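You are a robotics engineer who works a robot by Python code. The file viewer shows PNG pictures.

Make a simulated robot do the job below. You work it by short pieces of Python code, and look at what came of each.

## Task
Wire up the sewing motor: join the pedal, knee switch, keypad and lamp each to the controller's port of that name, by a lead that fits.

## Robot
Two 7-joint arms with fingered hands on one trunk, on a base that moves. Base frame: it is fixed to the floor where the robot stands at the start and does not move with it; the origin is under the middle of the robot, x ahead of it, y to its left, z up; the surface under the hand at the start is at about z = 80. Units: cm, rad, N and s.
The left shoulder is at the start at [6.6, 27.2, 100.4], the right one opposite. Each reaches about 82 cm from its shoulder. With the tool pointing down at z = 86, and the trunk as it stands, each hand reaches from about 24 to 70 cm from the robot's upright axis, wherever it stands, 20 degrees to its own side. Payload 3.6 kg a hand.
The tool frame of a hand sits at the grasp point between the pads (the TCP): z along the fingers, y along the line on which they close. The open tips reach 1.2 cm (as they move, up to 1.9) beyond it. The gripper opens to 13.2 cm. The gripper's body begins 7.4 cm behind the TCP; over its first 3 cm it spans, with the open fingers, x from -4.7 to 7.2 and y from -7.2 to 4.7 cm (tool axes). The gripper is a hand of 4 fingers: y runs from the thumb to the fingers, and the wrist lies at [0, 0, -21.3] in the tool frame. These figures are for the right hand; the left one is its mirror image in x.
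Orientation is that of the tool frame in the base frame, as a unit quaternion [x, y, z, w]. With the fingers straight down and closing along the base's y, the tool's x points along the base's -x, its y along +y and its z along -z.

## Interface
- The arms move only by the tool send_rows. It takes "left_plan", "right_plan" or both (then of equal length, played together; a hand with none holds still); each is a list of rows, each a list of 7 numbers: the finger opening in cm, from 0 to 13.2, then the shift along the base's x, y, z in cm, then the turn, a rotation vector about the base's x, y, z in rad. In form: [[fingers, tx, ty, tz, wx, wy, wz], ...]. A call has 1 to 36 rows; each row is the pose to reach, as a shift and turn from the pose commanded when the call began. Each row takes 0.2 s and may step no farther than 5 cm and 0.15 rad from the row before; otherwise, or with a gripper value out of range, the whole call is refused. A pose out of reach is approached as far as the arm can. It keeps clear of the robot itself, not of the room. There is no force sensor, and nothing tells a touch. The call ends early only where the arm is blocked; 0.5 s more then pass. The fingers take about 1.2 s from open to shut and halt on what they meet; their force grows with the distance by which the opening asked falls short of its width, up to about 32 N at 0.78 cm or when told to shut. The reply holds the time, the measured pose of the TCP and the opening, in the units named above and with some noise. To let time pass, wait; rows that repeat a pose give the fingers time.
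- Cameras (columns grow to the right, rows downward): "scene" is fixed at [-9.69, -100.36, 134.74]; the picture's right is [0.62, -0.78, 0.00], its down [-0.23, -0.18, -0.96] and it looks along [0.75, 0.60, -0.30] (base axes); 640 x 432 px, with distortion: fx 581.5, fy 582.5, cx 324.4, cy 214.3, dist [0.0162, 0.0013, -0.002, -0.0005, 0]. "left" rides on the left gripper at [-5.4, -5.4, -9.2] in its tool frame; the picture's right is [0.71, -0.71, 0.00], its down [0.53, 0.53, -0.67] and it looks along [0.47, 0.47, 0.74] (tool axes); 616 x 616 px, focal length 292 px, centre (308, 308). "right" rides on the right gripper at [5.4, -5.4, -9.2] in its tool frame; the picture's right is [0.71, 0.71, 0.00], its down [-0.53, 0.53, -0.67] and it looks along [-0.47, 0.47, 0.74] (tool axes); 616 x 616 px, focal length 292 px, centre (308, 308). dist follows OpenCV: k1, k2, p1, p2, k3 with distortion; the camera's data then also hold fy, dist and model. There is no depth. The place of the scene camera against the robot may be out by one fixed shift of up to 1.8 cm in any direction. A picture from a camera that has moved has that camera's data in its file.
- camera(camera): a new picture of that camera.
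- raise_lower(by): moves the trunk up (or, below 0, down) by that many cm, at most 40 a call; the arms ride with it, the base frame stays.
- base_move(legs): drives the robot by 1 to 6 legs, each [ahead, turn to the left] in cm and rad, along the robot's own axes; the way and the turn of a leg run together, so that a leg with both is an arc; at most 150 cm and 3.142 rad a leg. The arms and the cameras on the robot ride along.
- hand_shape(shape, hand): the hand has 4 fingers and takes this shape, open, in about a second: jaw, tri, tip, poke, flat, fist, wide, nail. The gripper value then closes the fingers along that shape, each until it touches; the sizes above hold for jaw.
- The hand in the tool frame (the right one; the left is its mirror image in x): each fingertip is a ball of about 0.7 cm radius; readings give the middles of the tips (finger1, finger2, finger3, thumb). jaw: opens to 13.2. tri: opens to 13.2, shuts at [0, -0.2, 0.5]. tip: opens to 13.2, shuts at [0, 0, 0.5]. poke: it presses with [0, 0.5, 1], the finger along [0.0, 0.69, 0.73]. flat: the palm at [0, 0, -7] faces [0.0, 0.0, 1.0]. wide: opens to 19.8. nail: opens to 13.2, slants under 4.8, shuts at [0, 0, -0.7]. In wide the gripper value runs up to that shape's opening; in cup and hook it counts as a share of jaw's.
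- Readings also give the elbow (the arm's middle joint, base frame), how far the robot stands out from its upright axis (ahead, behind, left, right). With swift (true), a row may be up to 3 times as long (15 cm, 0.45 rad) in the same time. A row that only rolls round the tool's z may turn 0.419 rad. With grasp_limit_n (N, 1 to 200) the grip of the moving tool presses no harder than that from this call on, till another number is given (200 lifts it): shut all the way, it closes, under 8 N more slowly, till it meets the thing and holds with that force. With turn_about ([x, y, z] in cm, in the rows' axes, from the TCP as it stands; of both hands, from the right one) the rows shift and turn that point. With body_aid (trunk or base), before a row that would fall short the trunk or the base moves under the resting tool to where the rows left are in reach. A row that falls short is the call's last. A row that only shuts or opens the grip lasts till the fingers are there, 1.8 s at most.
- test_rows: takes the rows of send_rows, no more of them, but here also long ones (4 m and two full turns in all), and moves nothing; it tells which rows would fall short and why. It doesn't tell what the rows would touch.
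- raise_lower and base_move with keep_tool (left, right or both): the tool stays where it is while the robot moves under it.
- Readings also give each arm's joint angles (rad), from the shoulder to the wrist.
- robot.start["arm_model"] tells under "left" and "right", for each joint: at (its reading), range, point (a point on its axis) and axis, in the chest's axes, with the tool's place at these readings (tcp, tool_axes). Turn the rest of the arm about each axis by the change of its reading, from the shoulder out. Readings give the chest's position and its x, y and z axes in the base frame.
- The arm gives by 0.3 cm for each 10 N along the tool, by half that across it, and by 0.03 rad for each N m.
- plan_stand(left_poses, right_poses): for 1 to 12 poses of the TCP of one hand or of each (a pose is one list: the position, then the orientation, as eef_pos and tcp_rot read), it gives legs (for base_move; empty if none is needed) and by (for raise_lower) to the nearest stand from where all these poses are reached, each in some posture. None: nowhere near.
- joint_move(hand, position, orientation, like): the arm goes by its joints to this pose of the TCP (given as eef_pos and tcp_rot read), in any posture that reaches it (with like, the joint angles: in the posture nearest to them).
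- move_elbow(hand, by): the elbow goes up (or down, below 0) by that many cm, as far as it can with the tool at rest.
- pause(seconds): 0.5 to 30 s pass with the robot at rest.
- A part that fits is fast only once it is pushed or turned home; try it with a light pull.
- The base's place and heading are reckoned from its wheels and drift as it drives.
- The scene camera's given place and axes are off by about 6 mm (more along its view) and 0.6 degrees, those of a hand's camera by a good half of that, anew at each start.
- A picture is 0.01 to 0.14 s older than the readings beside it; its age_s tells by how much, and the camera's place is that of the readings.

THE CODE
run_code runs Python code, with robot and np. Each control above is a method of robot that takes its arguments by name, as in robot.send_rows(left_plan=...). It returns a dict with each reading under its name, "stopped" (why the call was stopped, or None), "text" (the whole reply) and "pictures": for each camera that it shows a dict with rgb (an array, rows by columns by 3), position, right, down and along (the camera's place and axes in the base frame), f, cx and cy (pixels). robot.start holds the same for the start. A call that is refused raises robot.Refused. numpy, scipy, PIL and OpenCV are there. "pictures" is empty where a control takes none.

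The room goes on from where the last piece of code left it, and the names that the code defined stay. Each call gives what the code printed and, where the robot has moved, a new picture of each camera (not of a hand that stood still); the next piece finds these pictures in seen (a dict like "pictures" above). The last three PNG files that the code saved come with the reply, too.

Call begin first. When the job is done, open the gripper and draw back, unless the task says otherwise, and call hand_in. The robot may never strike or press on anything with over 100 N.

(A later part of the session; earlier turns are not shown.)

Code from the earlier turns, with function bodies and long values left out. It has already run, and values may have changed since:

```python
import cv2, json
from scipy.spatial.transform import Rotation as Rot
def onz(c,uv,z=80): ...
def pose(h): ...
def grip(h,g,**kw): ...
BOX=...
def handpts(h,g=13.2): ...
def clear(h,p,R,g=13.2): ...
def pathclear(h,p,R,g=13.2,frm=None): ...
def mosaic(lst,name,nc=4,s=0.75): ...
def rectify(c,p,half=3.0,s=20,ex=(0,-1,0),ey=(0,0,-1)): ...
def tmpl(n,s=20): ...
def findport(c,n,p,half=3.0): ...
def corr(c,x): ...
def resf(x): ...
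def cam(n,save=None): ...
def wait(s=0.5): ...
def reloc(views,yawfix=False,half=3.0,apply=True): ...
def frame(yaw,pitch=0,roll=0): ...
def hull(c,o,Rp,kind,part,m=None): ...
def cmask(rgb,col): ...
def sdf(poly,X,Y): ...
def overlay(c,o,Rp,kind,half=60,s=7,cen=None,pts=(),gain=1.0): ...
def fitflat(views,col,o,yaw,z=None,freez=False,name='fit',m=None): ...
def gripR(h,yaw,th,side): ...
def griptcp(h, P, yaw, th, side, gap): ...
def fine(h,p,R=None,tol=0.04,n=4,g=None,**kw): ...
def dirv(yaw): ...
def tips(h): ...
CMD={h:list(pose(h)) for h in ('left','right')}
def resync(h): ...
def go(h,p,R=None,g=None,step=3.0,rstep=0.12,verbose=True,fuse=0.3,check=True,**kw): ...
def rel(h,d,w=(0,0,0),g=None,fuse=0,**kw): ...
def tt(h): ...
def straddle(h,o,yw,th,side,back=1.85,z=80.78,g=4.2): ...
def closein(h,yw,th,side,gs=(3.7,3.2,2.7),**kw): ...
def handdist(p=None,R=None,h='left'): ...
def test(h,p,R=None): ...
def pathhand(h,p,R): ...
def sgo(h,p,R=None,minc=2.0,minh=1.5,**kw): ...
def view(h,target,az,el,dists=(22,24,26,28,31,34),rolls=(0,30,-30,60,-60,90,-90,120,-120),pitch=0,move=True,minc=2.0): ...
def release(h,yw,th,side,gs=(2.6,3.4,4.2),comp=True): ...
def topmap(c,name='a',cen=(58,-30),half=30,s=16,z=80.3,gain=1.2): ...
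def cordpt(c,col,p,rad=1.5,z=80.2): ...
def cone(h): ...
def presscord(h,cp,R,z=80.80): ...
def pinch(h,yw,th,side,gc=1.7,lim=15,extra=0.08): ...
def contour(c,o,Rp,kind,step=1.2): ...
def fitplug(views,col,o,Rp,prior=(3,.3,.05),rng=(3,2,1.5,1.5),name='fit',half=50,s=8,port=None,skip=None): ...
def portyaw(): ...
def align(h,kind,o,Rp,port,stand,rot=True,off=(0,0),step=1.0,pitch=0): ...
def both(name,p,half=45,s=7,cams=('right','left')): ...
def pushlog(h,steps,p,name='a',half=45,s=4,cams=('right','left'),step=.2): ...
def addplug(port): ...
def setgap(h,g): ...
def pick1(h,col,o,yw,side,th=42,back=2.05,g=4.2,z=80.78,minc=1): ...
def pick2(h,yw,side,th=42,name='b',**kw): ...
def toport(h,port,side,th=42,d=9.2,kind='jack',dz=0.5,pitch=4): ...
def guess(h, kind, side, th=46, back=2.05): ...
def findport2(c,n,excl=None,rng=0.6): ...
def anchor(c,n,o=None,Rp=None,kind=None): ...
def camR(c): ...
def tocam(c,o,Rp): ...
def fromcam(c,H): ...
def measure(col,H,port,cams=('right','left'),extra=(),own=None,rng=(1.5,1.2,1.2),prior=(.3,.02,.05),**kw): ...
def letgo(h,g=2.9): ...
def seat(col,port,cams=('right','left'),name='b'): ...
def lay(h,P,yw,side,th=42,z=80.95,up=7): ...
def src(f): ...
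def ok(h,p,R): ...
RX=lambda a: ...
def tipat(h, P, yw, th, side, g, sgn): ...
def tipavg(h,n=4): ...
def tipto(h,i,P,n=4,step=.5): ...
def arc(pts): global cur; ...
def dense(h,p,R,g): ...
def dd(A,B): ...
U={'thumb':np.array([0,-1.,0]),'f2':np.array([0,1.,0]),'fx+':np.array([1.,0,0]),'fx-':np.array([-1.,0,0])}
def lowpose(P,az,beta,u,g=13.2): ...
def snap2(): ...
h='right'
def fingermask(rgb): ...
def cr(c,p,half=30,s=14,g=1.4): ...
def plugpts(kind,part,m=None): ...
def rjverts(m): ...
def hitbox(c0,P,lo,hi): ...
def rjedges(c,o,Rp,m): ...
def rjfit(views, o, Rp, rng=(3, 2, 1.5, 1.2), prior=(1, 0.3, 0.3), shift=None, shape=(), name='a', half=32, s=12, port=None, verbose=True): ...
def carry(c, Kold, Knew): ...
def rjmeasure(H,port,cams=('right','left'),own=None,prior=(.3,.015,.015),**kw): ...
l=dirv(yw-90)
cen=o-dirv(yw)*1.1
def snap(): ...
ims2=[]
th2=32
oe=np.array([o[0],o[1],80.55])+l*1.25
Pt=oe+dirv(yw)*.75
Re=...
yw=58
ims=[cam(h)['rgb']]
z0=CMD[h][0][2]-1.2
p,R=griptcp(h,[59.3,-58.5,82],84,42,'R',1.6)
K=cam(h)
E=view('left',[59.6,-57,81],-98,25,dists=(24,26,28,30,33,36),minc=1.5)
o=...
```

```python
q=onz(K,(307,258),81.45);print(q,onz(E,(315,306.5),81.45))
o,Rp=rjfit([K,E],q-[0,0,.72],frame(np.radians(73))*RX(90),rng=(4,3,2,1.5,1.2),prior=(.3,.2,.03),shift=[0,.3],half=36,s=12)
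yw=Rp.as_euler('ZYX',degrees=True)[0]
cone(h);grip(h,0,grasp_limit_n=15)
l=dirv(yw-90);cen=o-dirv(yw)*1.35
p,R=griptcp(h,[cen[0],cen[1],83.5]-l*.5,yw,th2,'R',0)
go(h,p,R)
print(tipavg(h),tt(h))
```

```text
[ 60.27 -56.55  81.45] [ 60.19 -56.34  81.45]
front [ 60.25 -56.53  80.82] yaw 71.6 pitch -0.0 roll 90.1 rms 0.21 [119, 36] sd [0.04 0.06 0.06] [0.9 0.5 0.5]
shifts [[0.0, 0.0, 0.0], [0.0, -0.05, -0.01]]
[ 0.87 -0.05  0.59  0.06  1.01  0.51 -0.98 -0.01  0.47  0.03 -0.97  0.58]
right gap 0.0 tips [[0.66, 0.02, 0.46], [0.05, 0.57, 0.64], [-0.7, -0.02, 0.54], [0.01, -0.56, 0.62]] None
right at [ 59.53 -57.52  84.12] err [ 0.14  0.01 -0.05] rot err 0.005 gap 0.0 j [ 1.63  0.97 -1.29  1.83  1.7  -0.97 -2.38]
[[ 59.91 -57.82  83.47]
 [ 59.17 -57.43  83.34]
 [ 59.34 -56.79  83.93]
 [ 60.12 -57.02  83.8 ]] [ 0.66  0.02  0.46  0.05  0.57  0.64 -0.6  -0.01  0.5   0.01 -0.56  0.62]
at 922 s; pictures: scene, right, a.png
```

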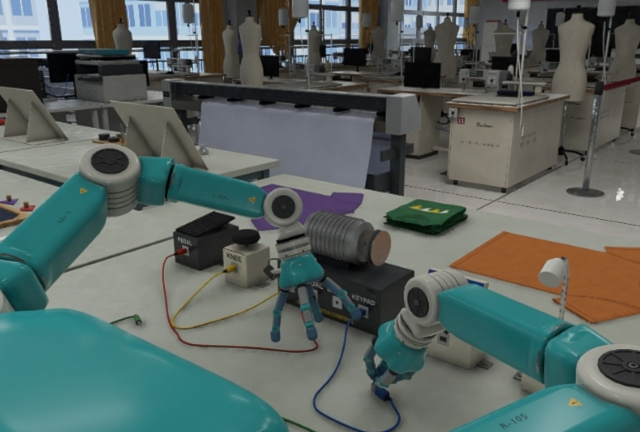

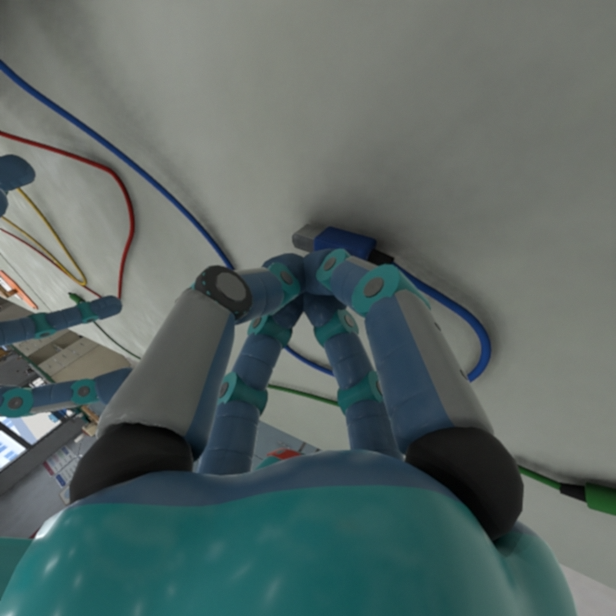

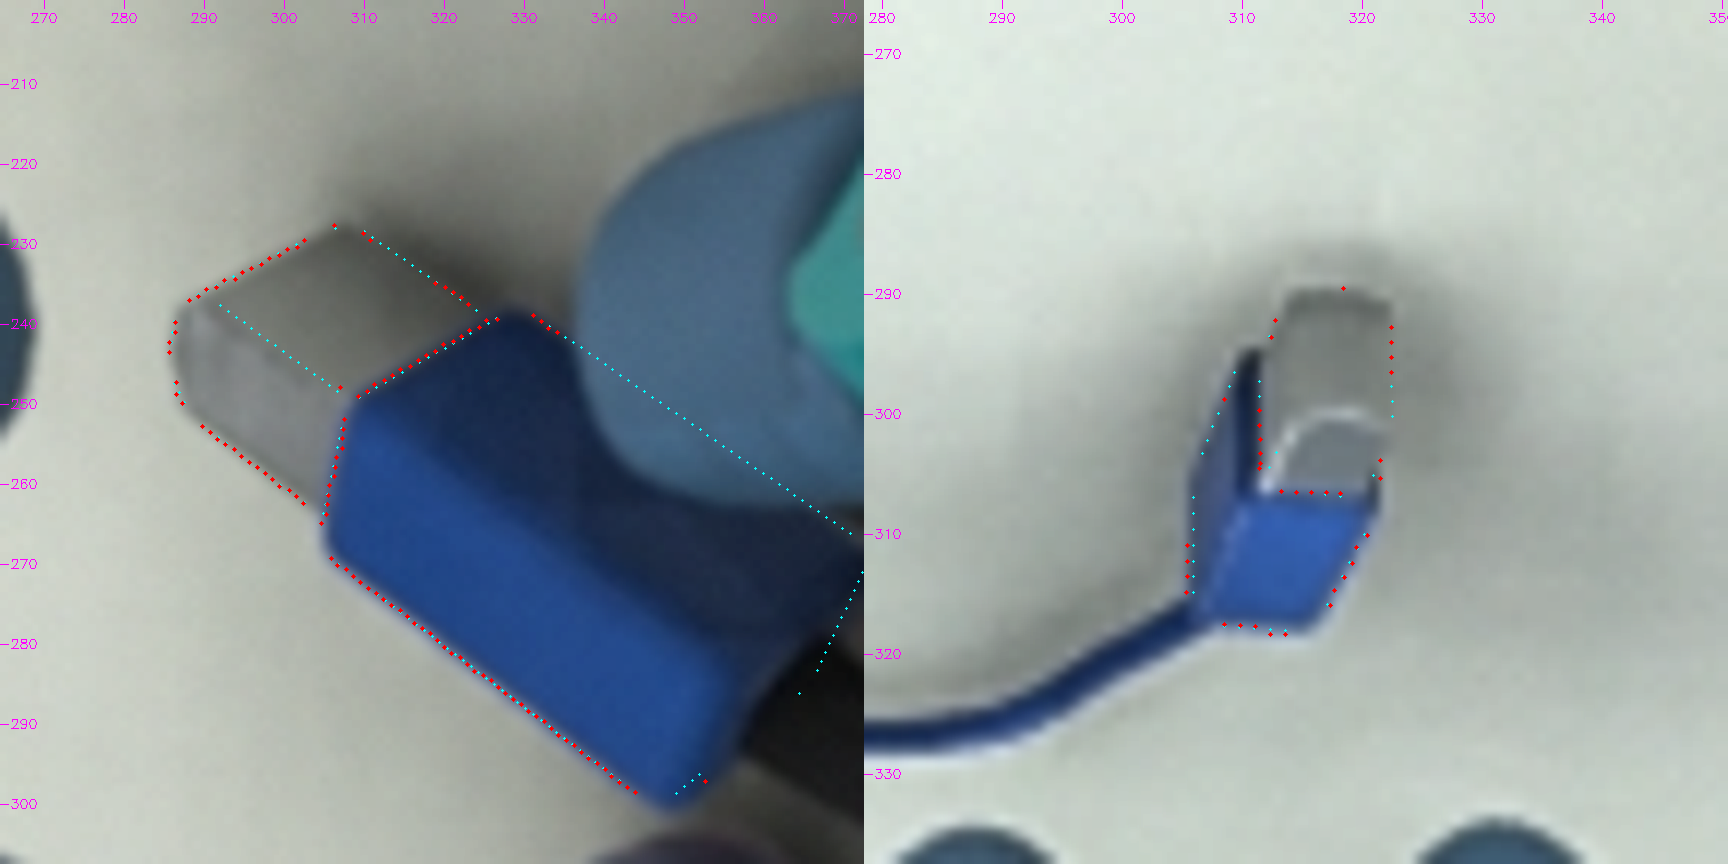

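```python
piv=np.array([cen[0],cen[1],80])+l*.55
t=tipavg(h);rel(h,piv-l*1.07+[0,0,2.7]-t[:2].mean(0),step=.4,verbose=False)
def snap():
    ims.append(overlay(cam('left'),cen+l*.4+[0,0,.6],None,None,half=25,s=9,gain=1.2));ims2.append(overlay(cam(h),cen,None,None,half=58,s=4,gain=1.3,cen=(320,265)))
    t=tipavg(h,2)[:2].mean(0)-piv;print('groove %.2f %.2f'%(t@l,t[2]),pose(h)[0]-CMD[h][0],tt(h))
ims=[];ims2=[];snap()
for d in (.25,.2,.15):
    rel(h,[0,0,-d],step=.15,verbose=False);snap()
mosaic([cv2.resize(i,(450,450)) for i in ims+ims2],'a',4,1)
```

```text
groove -1.09 2.72 [ 0.05 -0.06 -0.01] [ 0.66  0.02  0.46  0.05  0.57  0.64 -0.6  -0.01  0.5   0.01 -0.56  0.62]
groove -1.09 2.42 [ 0.   -0.19 -0.06] [ 0.66  0.02  0.46  0.05  0.57  0.64 -0.6  -0.01  0.5   0.01 -0.56  0.62]
groove -1.08 2.17 [ 0.04 -0.11 -0.11] [ 0.66  0.02  0.46  0.05  0.57  0.64 -0.6  -0.01  0.5   0.01 -0.56  0.62]
groove -1.03 2.13 [ 0.09 -0.13 -0.  ] [ 0.66  0.02  0.46  0.05  0.57  0.64 -0.6  -0.01  0.5   0.01 -0.56  0.62]
at 925 s; pictures: scene, right, a.png
```

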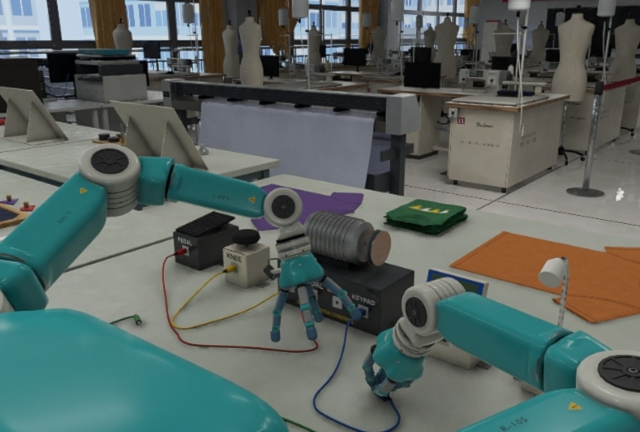

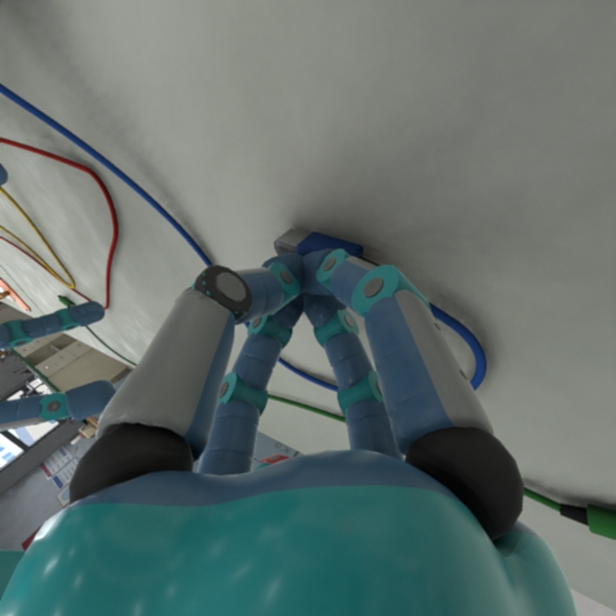

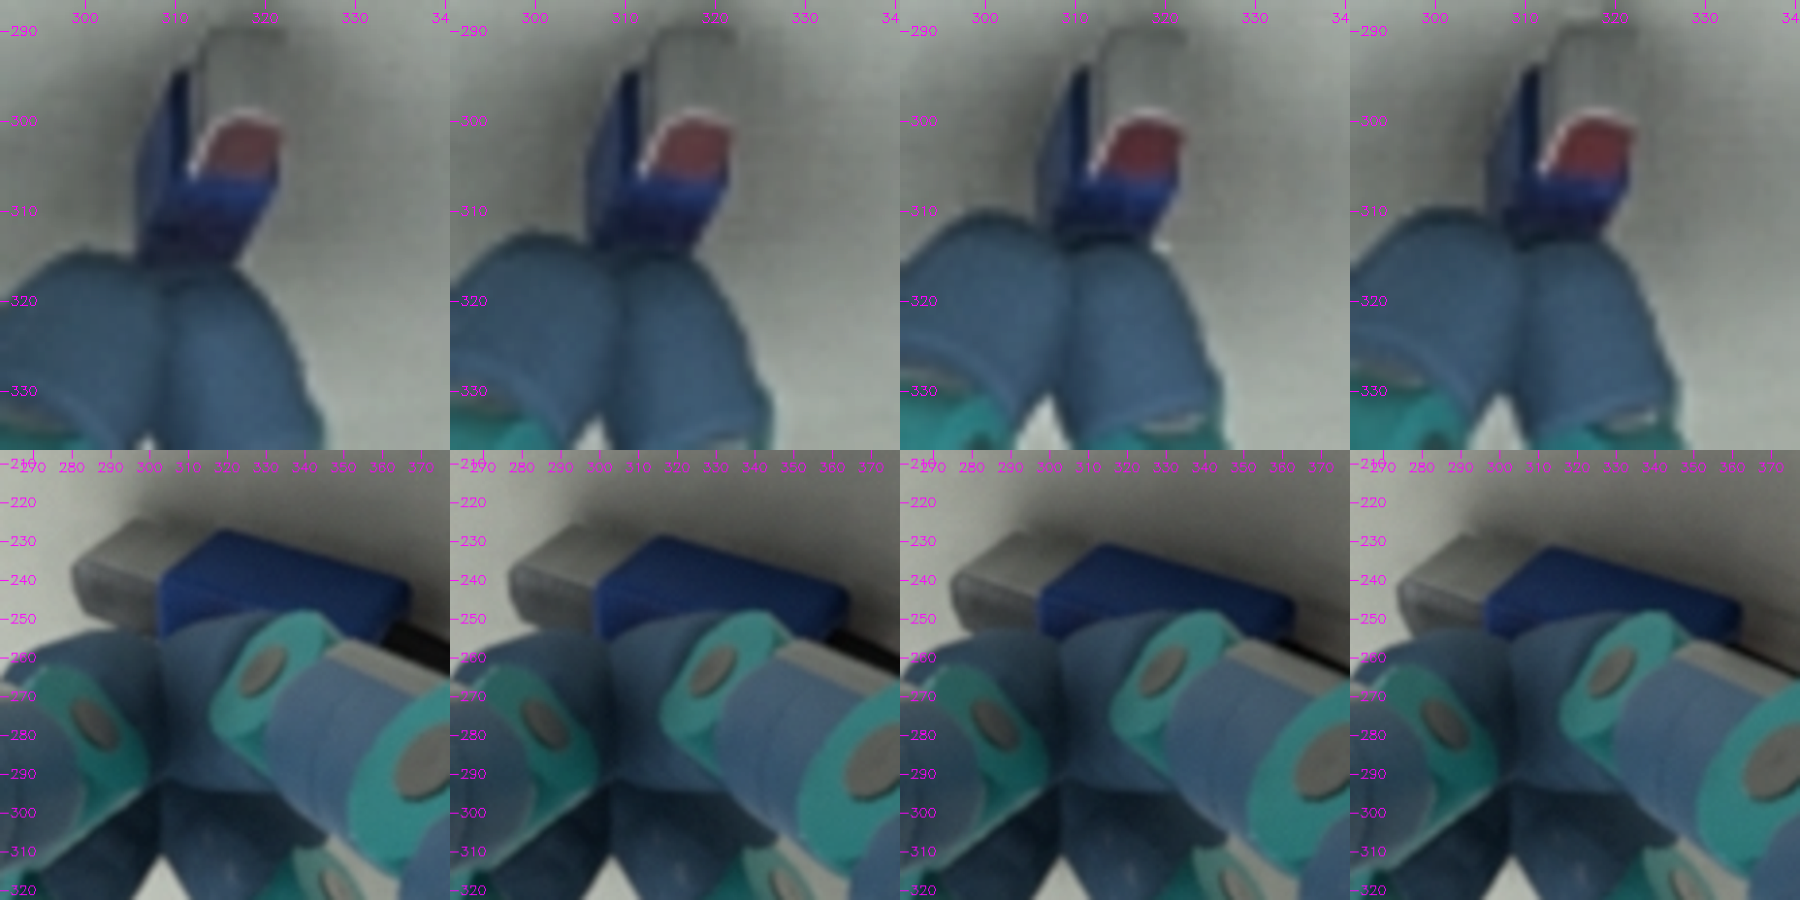

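```python
ims=[];ims2=[];cur=np.array([0,0.08])
arc([(0,0),(.38,.06),(.8,.12),(1.25,.1)])
mosaic([cv2.resize(i,(450,450)) for i in ims+ims2],'a',4,1)
```

```text
groove -1.08 2.13 [ 0.04 -0.12  0.08] [ 0.66  0.02  0.46  0.05  0.57  0.64 -0.6  -0.01  0.5   0.01 -0.56  0.62]
groove -0.62 2.14 [ 0.1  -0.18  0.03] [ 0.66  0.02  0.46  0.05  0.57  0.64 -0.6  -0.01  0.5   0.01 -0.56  0.62]
groove -0.29 2.16 [ 0.04 -0.08 -0.01] [ 0.66  0.02  0.46  0.05  0.57  0.64 -0.6  -0.01  0.5   0.01 -0.56  0.62]
groove 0.22 2.19 [0.15 0.06 0.04] [ 0.66  0.02  0.46  0.05  0.57  0.64 -0.6  -0.01  0.5   0.01 -0.56  0.62]
at 928 s; pictures: scene, right, a.png
```

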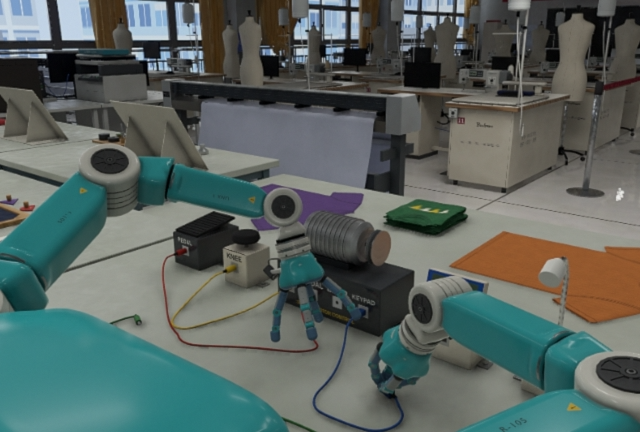

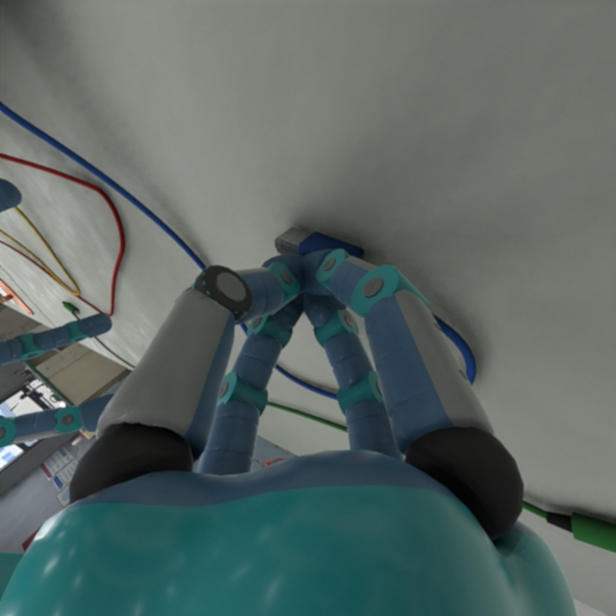

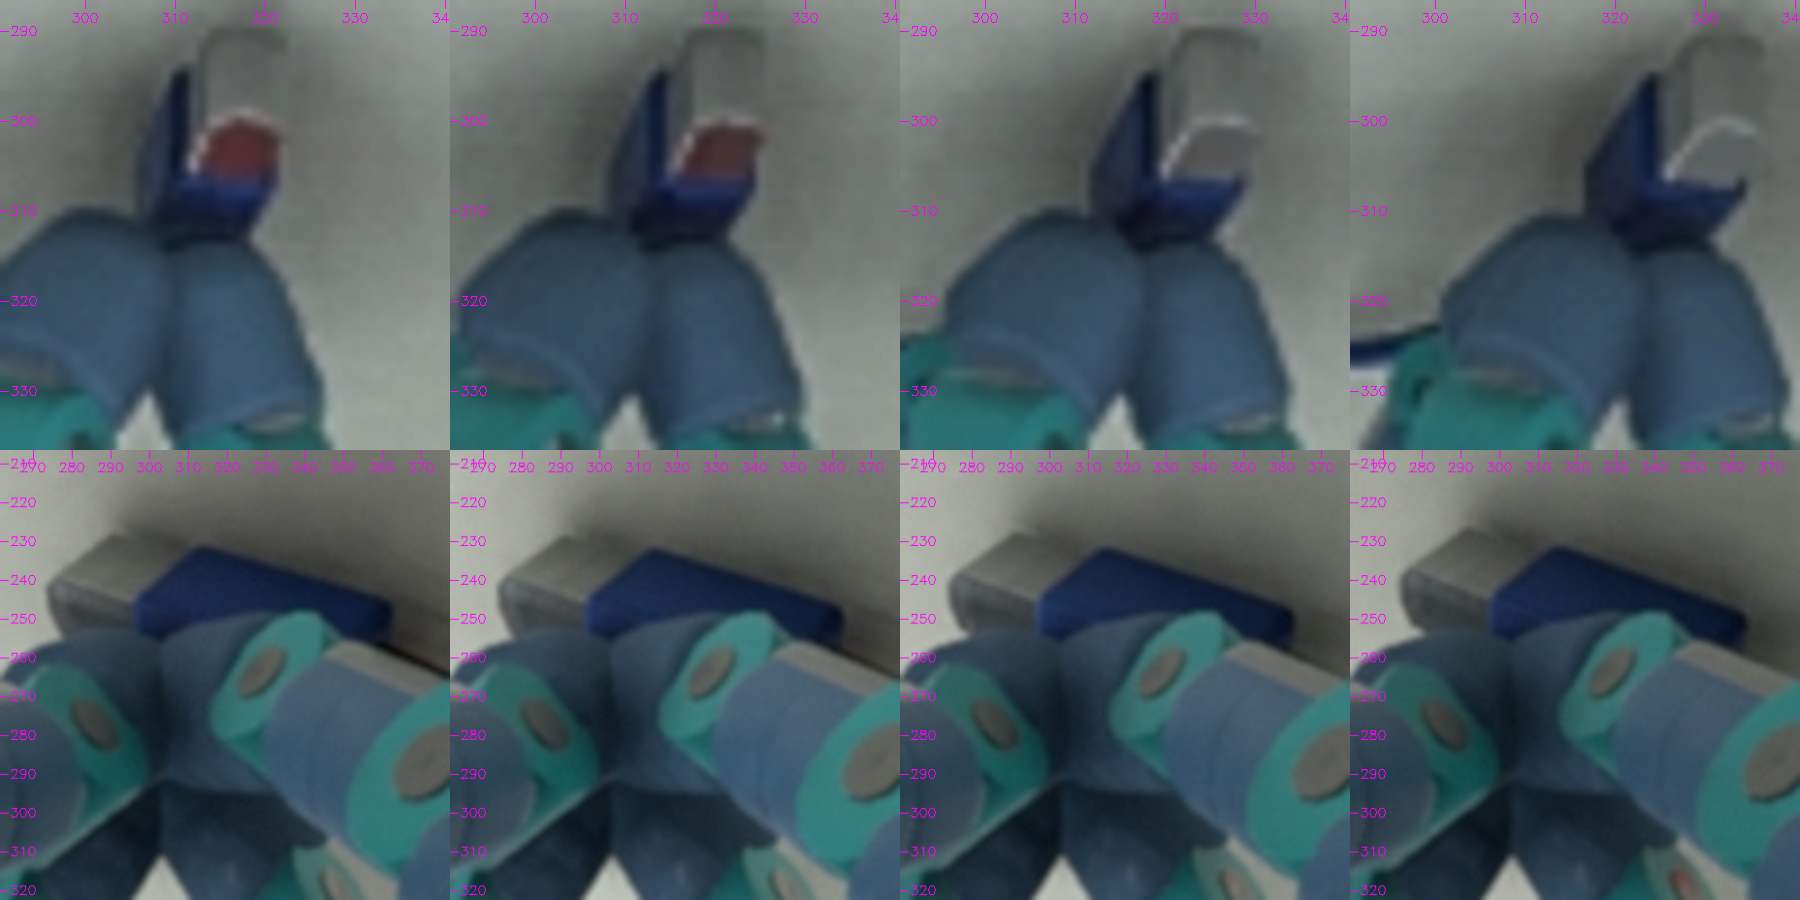

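```python
rel(h,[0,0,1.2],step=.4,verbose=False)
K=cam(h);E=cam('left')
o,Rp=rjfit([K,E],o+l*1.25,frame(np.radians(yw))*RX(90),rng=(4,3,2,1.5,1.2),prior=(.3,.2,.03),shift=[0,.3],half=36,s=12,name='b')
yw=Rp.as_euler('ZYX',degrees=True)[0];l=dirv(yw-90);cen=o-dirv(yw)*1.3;piv=np.array([cen[0],cen[1],80])+l*.55
_,R=griptcp(h,[0,0,0],yw,27,'R',0);R=Rot.from_rotvec(dirv(yw)*np.radians(24))*R
P=piv-l*.4+[0,0,3.2];p=P-R.apply([.66,0,.5])
print(clear(h,p-[0,0,1.4],R,0),ok(h,p,R)[:30]);go(h,p,R,step=1,rstep=.06)
t=tipavg(h);print(((t-piv)@np.array([dirv(yw),l,[0,0,1]]).T).round(2))
rel(h,piv-l*.4+[0,0,2.65]-t[0],step=.3,verbose=False)
def snap():
    ims.append(overlay(cam('left'),cen+l*.4+[0,0,.6],None,None,half=25,s=9,gain=1.2));ims2.append(overlay(cam(h),cen,None,None,half=58,s=4,gain=1.3,cen=(320,265)))
    t=tipavg(h,2)[0]-piv;print('ball %.2f %.2f'%(t@l,t[2]),pose(h)[0]-CMD[h][0],tt(h))
ims=[];ims2=[];snap()
for d in (.25,.2,.15):
    rel(h,[0,0,-d],step=.15,verbose=False);snap()
mosaic([cv2.resize(i,(450,450)) for i in ims+ims2],'a',4,1)
```

```text
front [ 61.45 -56.95  80.81] yaw 67.5 pitch 0.8 roll 90.1 rms 0.21 [98, 31] sd [0.03 0.06 0.08] [0.9 0.4 0.8]
shifts [[0.0, 0.0, 0.0], [-0.07, -0.02, 0.0]]
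0.8767651046834203 every row is in reach | right 
right at [ 60.9  -57.91  84.04] err [-0.12  0.07  0.05] rot err 0.006 gap 0.0 j [ 1.55  0.83 -1.19  1.43  2.09 -1.25 -2.57]
[[-0.01 -0.54  3.28]
 [ 0.1  -1.34  3.49]
 [ 0.81 -1.18  3.98]
 [ 0.83 -0.48  3.53]]
ball -0.02 2.51 [ 0.27 -0.09 -0.1 ] [ 0.66  0.02  0.46  0.05  0.57  0.64 -0.6  -0.01  0.5   0.01 -0.56  0.62]
ball -0.28 2.29 [-0.   -0.08 -0.07] [ 0.66  0.02  0.46  0.05  0.57  0.64 -0.6  -0.01  0.5   0.01 -0.56  0.62]
ball -0.28 2.27 [0.03 0.01 0.11] [ 0.66  0.02  0.46  0.05  0.57  0.64 -0.6  -0.01  0.5   0.01 -0.56  0.62]
ball -0.25 2.11 [0.09 0.08 0.1 ] [ 0.66  0.02  0.46  0.05  0.57  0.64 -0.6  -0.01  0.5   0.01 -0.56  0.62]
at 934 s; pictures: scene, right, b.png, a.png
```

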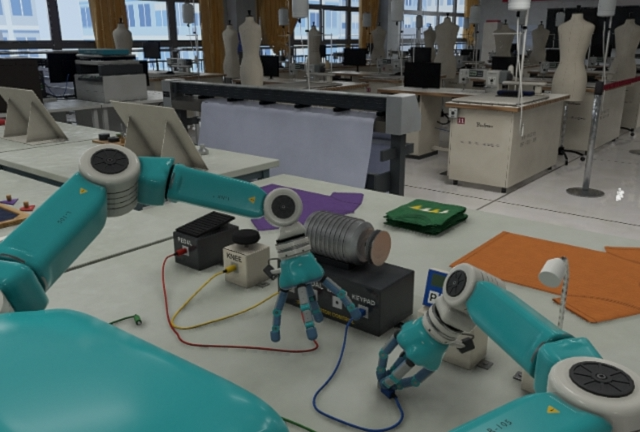

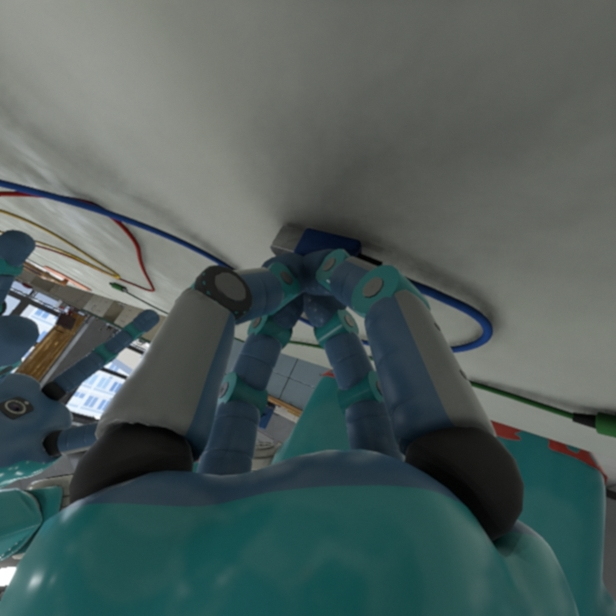

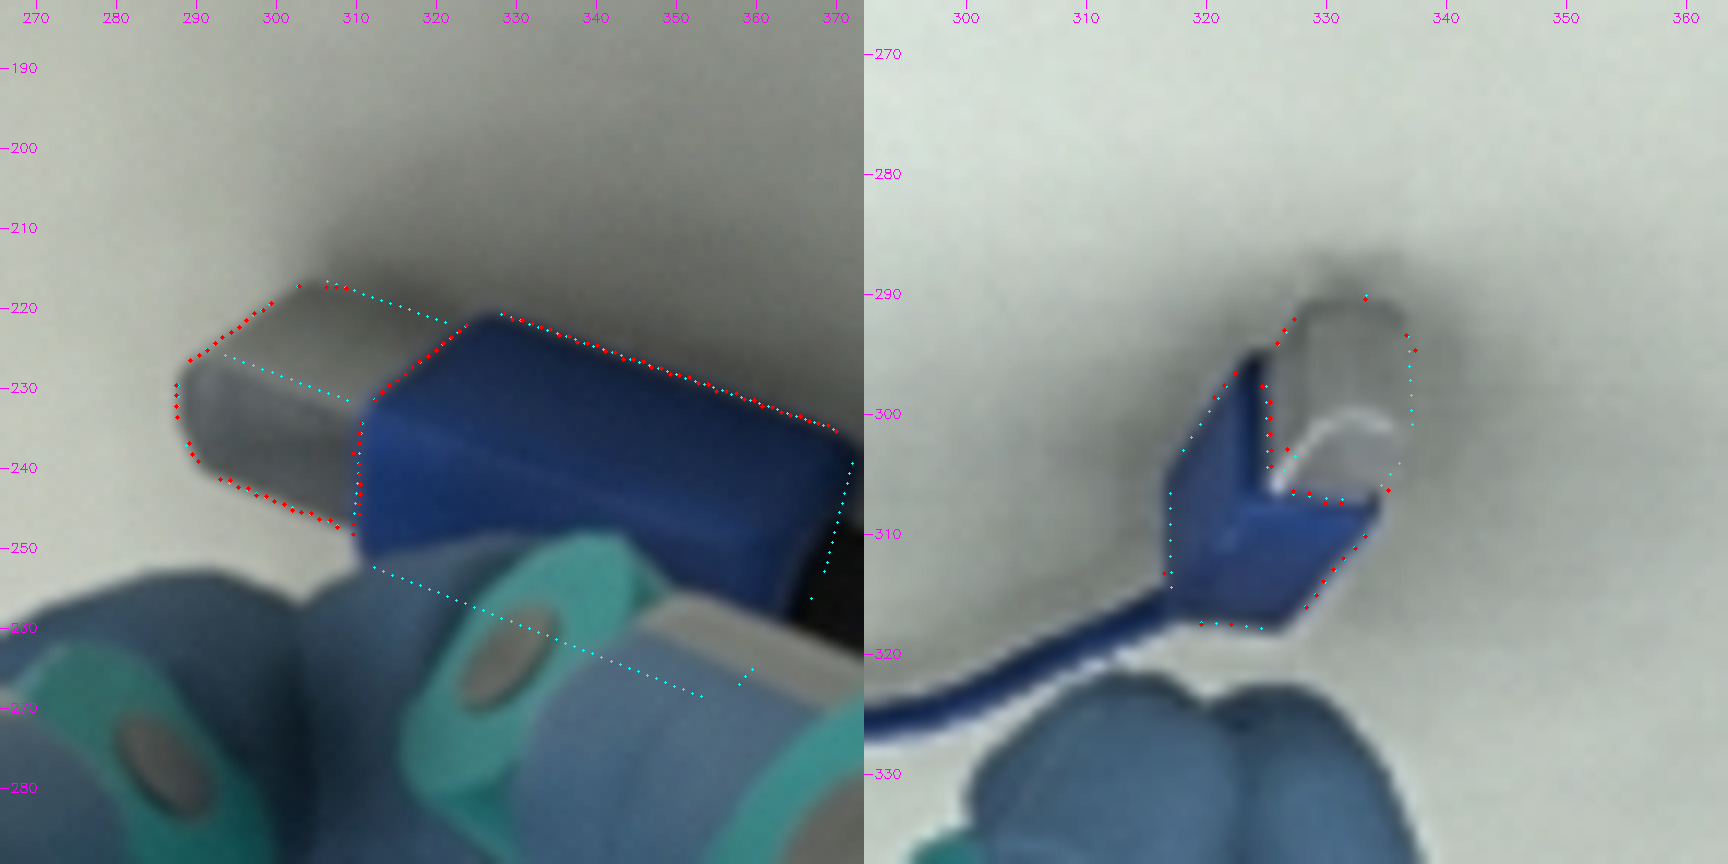

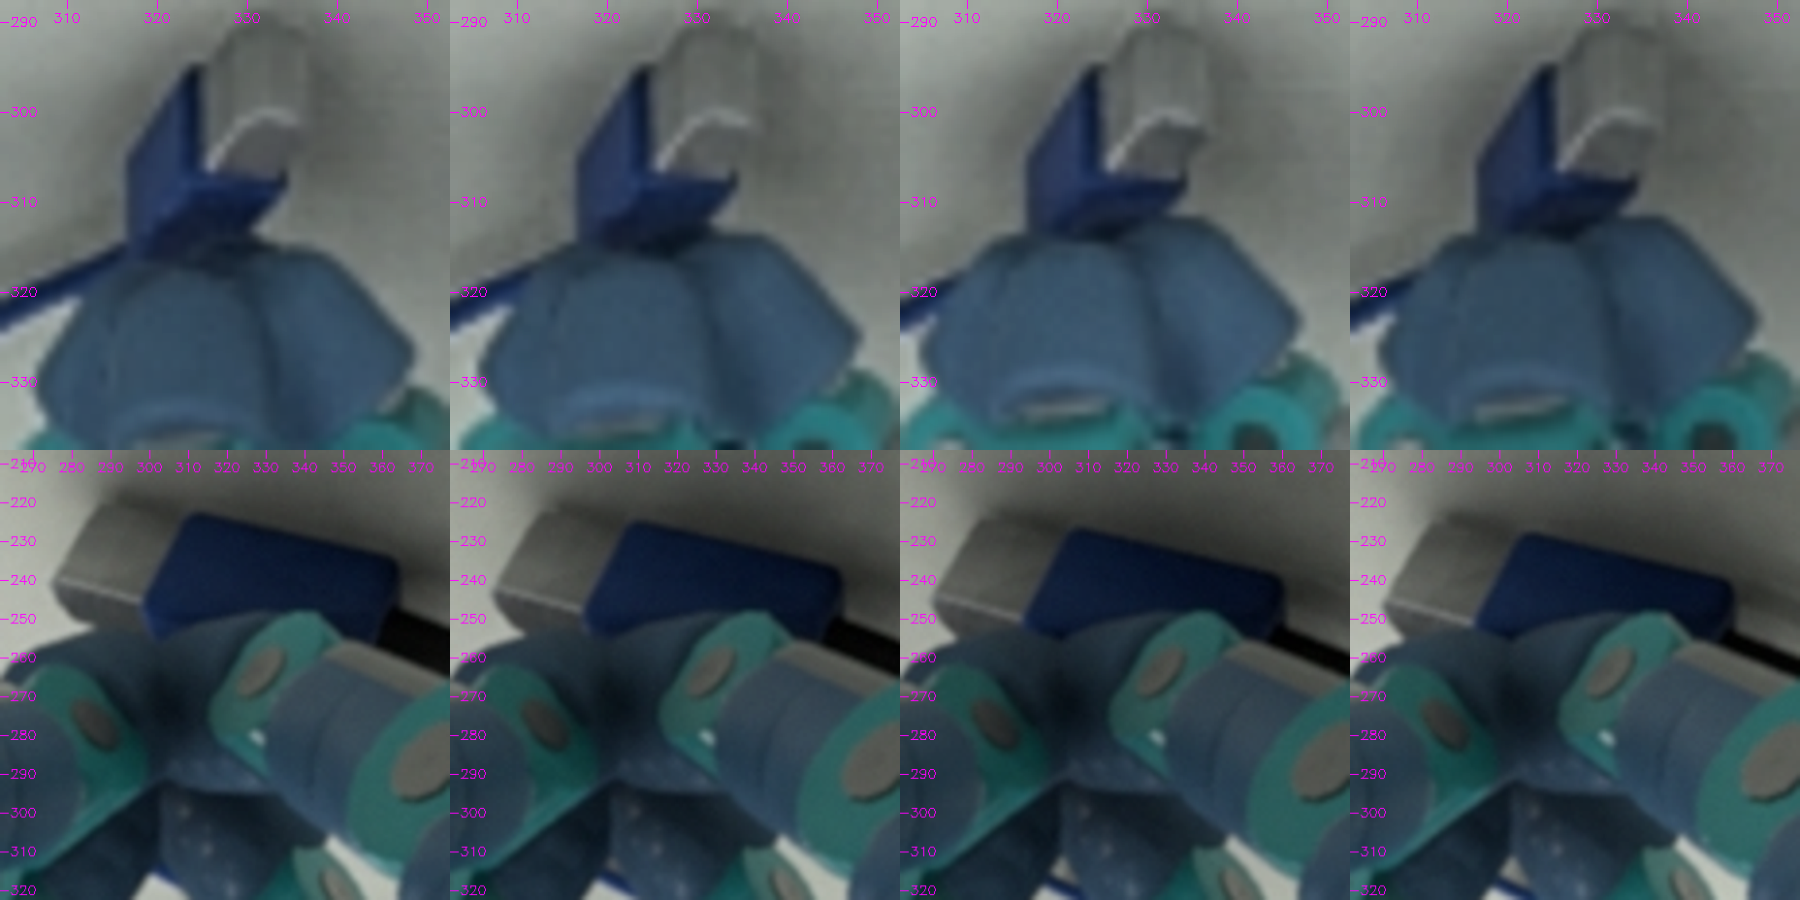

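```python
ims=[];ims2=[];cur=np.array([0,0.05])
arc([(.38,.03),(.77,.02),(1.17,-.05)])
mosaic([cv2.resize(i,(450,450)) for i in ims+ims2],'a',3,1)
```

```text
ball 0.08 2.16 [-0.02 -0.07  0.17] [ 0.66  0.02  0.46  0.05  0.57  0.64 -0.6  -0.01  0.5   0.01 -0.56  0.62]
ball 0.56 2.12 [ 0.01 -0.22  0.14] [ 0.66  0.02  0.46  0.05  0.57  0.64 -0.6  -0.01  0.5   0.01 -0.56  0.62]
ball 0.98 2.05 [ 0.09 -0.1   0.14] [ 0.66  0.02  0.46  0.07  0.52  0.62 -0.6  -0.01  0.5   0.01 -0.56  0.62]
at 937 s; pictures: scene, right, a.png
```

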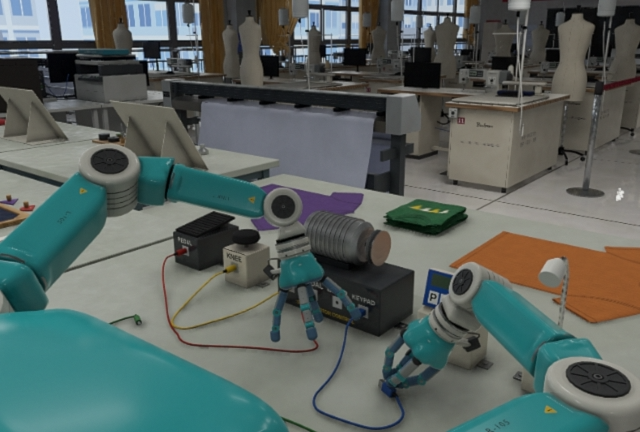

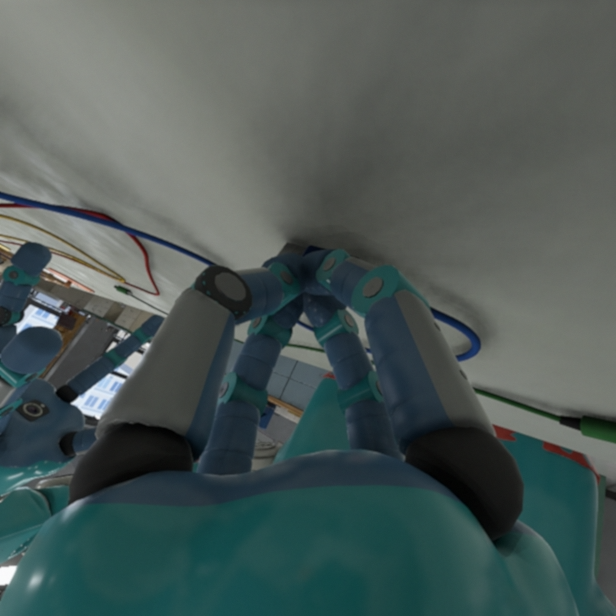

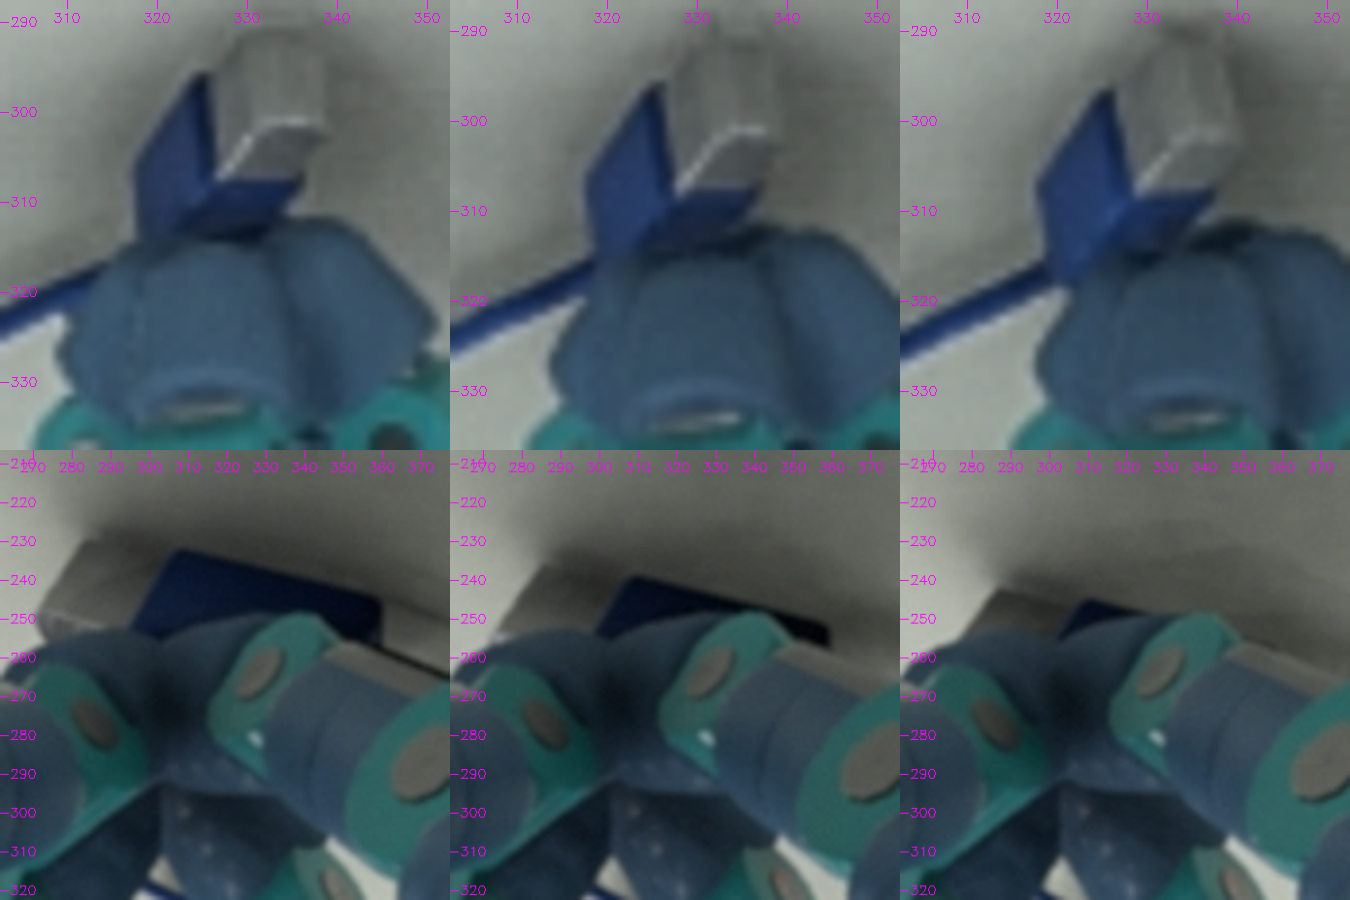

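```python
rel(h,[0,0,1.3],step=.3,verbose=False)
K=cam(h);E=cam('left')
o,Rp=rjfit([K,E],o,frame(np.radians(yw))*RX(90),rng=(4,3,2,1.5,1.2),prior=(.3,.2,.03),shift=[0,.3],half=36,s=12,name='b')
yw=Rp.as_euler('ZYX',degrees=True)[0];l=dirv(yw-90);cen=o-dirv(yw)*1.4;piv=np.array([cen[0],cen[1],80])+l*.55
def rollpose(phi,al,th=36,z=2.1):
    _,R=griptcp(h,[0,0,0],yw,th,'R',0);R=Rot.from_rotvec(dirv(yw)*np.radians(phi+al))*R
    P=piv+Rot.from_rotvec(dirv(yw)*np.radians(al)).apply(-l*.6+[0,0,z])
    return P-R.apply([.05,.55,.62]),R
for al in (0,30,55,60):
    p,R=rollpose(-28,al);A=dense(h,p,R,0);print(al,ok(h,p,R)[:30],'low %.2f cam %.2f'%((A[:48,2]-A[:48,3]).min(),A[-1,2]-A[-1,3]),'box %.1f'%min(np.linalg.norm(q[:3]-np.clip(q[:3],lo,hi))-q[3] for q in A for lo,hi in BOX))
Re=[dense(h,*rollpose(-28,55),0)]
oe=np.array([o[0],o[1],80.55])+l*1.25
Re+=[dense(h,*griptcp(h,oe-dirv(yw)*1.95+[0,0,.3],yw,42,'R',g),g) for g in (4.2,2.5)]
for az in (-112,-102,-92):
    for beta in (4,10):
        p,R=lowpose(oe+dirv(yw)*.75+[0,0,1.1],az,beta,U['thumb']);A=dense('left',p,R,13.2)
        A0=dense('left',p-l*.3+[0,0,.6],R,13.2)
        bx=min(np.linalg.norm(q[:3]-np.clip(q[:3],lo,hi))-q[3] for q in A for lo,hi in BOX)
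        print(az,beta,dd(A0,Re[0]),[float(dd(A,B)[0]) for B in Re[1:]],'box %.1f'%bx,'low %.1f'%(A[50:,2]-A[50:,3]).min(),ok('left',p,R)[:25])
```

```text
front [ 61.54 -56.81  80.76] yaw 67.1 pitch -0.2 roll 87.5 rms 0.25 [98, 39] sd [0.07 0.08 0.06] [1.6 0.6 0.6]
shifts [[0.0, 0.0, 0.0], [-0.07, 0.02, -0.11]]
0 every row is in reach | right  low 81.36 cam 90.99 box 11.3
30 every row is in reach | right  low 81.42 cam 87.87 box 5.3
55 every row is in reach | right  low 80.64 cam 83.02 box 1.2
60 every row is in reach | right  low 80.45 cam 81.88 box -0.3
-112 4 (np.float64(0.43), 36, 24) [1.09, 0.4] box -0.5 low 81.3 every row is in reach | l
-112 10 (np.float64(0.43), 36, 24) [1.03, 0.4] box 0.9 low 82.3 every row is in reach | l
-102 4 (np.float64(0.43), 36, 24) [0.94, 0.4] box 1.7 low 81.3 every row is in reach | l
-102 10 (np.float64(0.43), 36, 24) [0.85, 0.4] box 3.1 low 82.3 every row is in reach | l
-92 4 (np.float64(0.43), 36, 24) [0.75, 0.4] box 2.2 low 81.3 every row is in reach | l
-92 10 (np.float64(0.43), 36, 24) [0.65, 0.39] box 3.4 low 82.3 every row is in reach | l
at 938 s; pictures: scene, right, b.png
```

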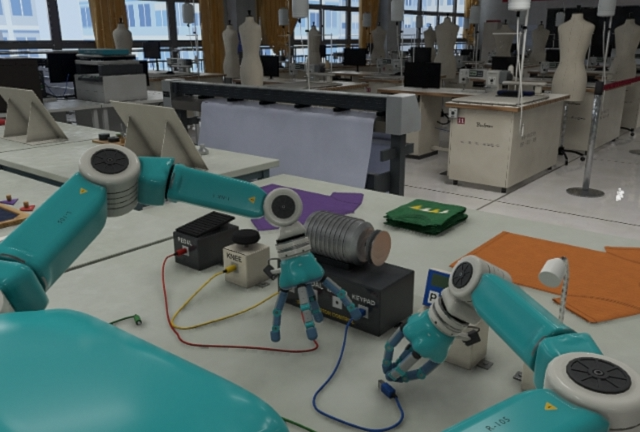

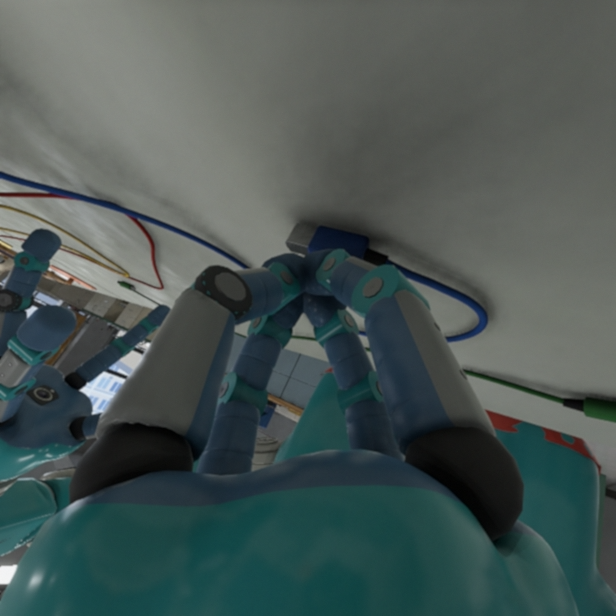

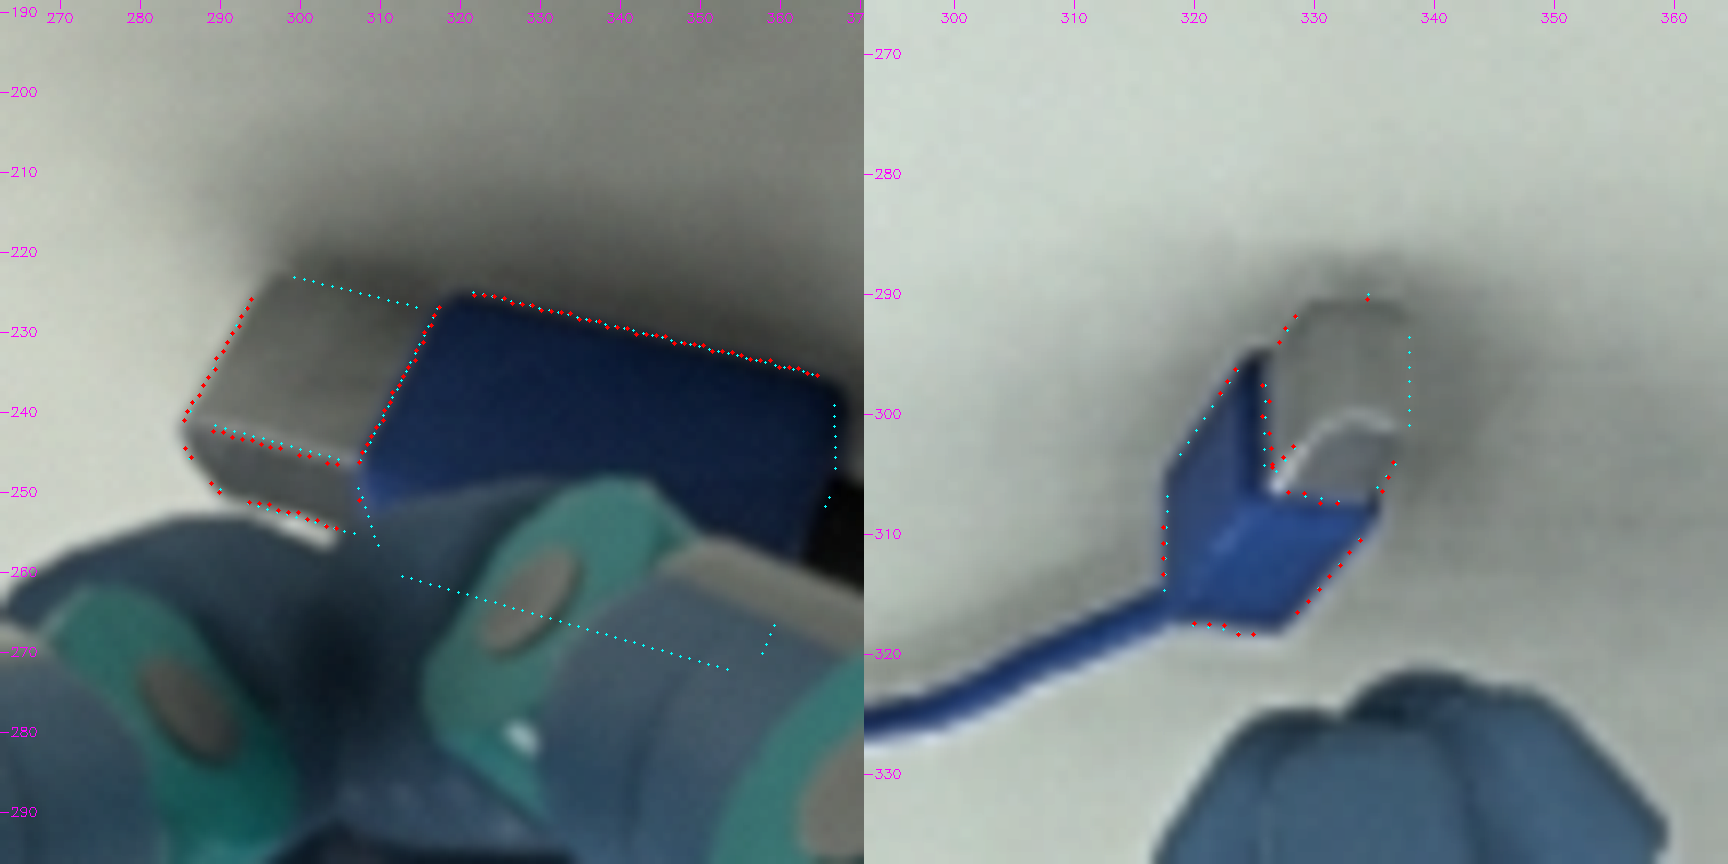

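```python
p,R=rollpose(-30,0,th=34,z=3.6);go(h,p,R,step=1,rstep=.08)
t=tipavg(h);print(((t-piv)@np.array([dirv(yw),l,[0,0,1]]).T).round(2))
rel(h,piv-l*.5+[0,0,2.75]-t[1],step=.3,verbose=False)
def snap():
    ims.append(overlay(cam('left'),cen+l*.4+[0,0,.6],None,None,half=25,s=9,gain=1.2));ims2.append(overlay(cam(h),cen,None,None,half=58,s=4,gain=1.3,cen=(330,275)))
    t=tipavg(h,2)[1]-piv;print('ball %.2f %.2f'%(t@l,t[2]),pose(h)[0]-CMD[h][0],tt(h))
ims=[];ims2=[];snap()
for d in (.3,.2,.2):
    rel(h,[0,0,-d],step=.15,verbose=False);snap()
mosaic([cv2.resize(i,(450,450)) for i in ims+ims2],'a',4,1)
```

```text
right at [ 61.1  -58.14  84.39] err [ 0.21 -0.09 -0.04] rot err 0.006 gap 0.0 j [ 1.72  0.98 -1.43  2.12  0.95 -1.03 -1.92]
[[-0.13  0.27  4.05]
 [-0.04 -0.47  3.54]
 [ 0.64 -0.72  4.03]
 [ 0.68  0.05  4.33]]
ball -0.70 2.75 [-0.06 -0.05 -0.03] [ 0.66  0.02  0.46  0.    0.63  0.58 -0.6  -0.01  0.5   0.01 -0.56  0.62]
ball -0.49 2.41 [ 0.18 -0.02 -0.07] [ 0.66  0.02  0.46  0.    0.63  0.58 -0.6  -0.01  0.5   0.01 -0.56  0.62]
ball -0.74 2.30 [-0.06  0.06  0.02] [ 0.66  0.02  0.46  0.    0.63  0.58 -0.6  -0.01  0.5   0.01 -0.56  0.62]
ball -0.60 2.24 [-0.06 -0.07  0.12] [ 0.66  0.02  0.46  0.02  0.51  0.63 -0.6  -0.01  0.5   0.01 -0.56  0.62]
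at 944 s; pictures: scene, right, a.png
```

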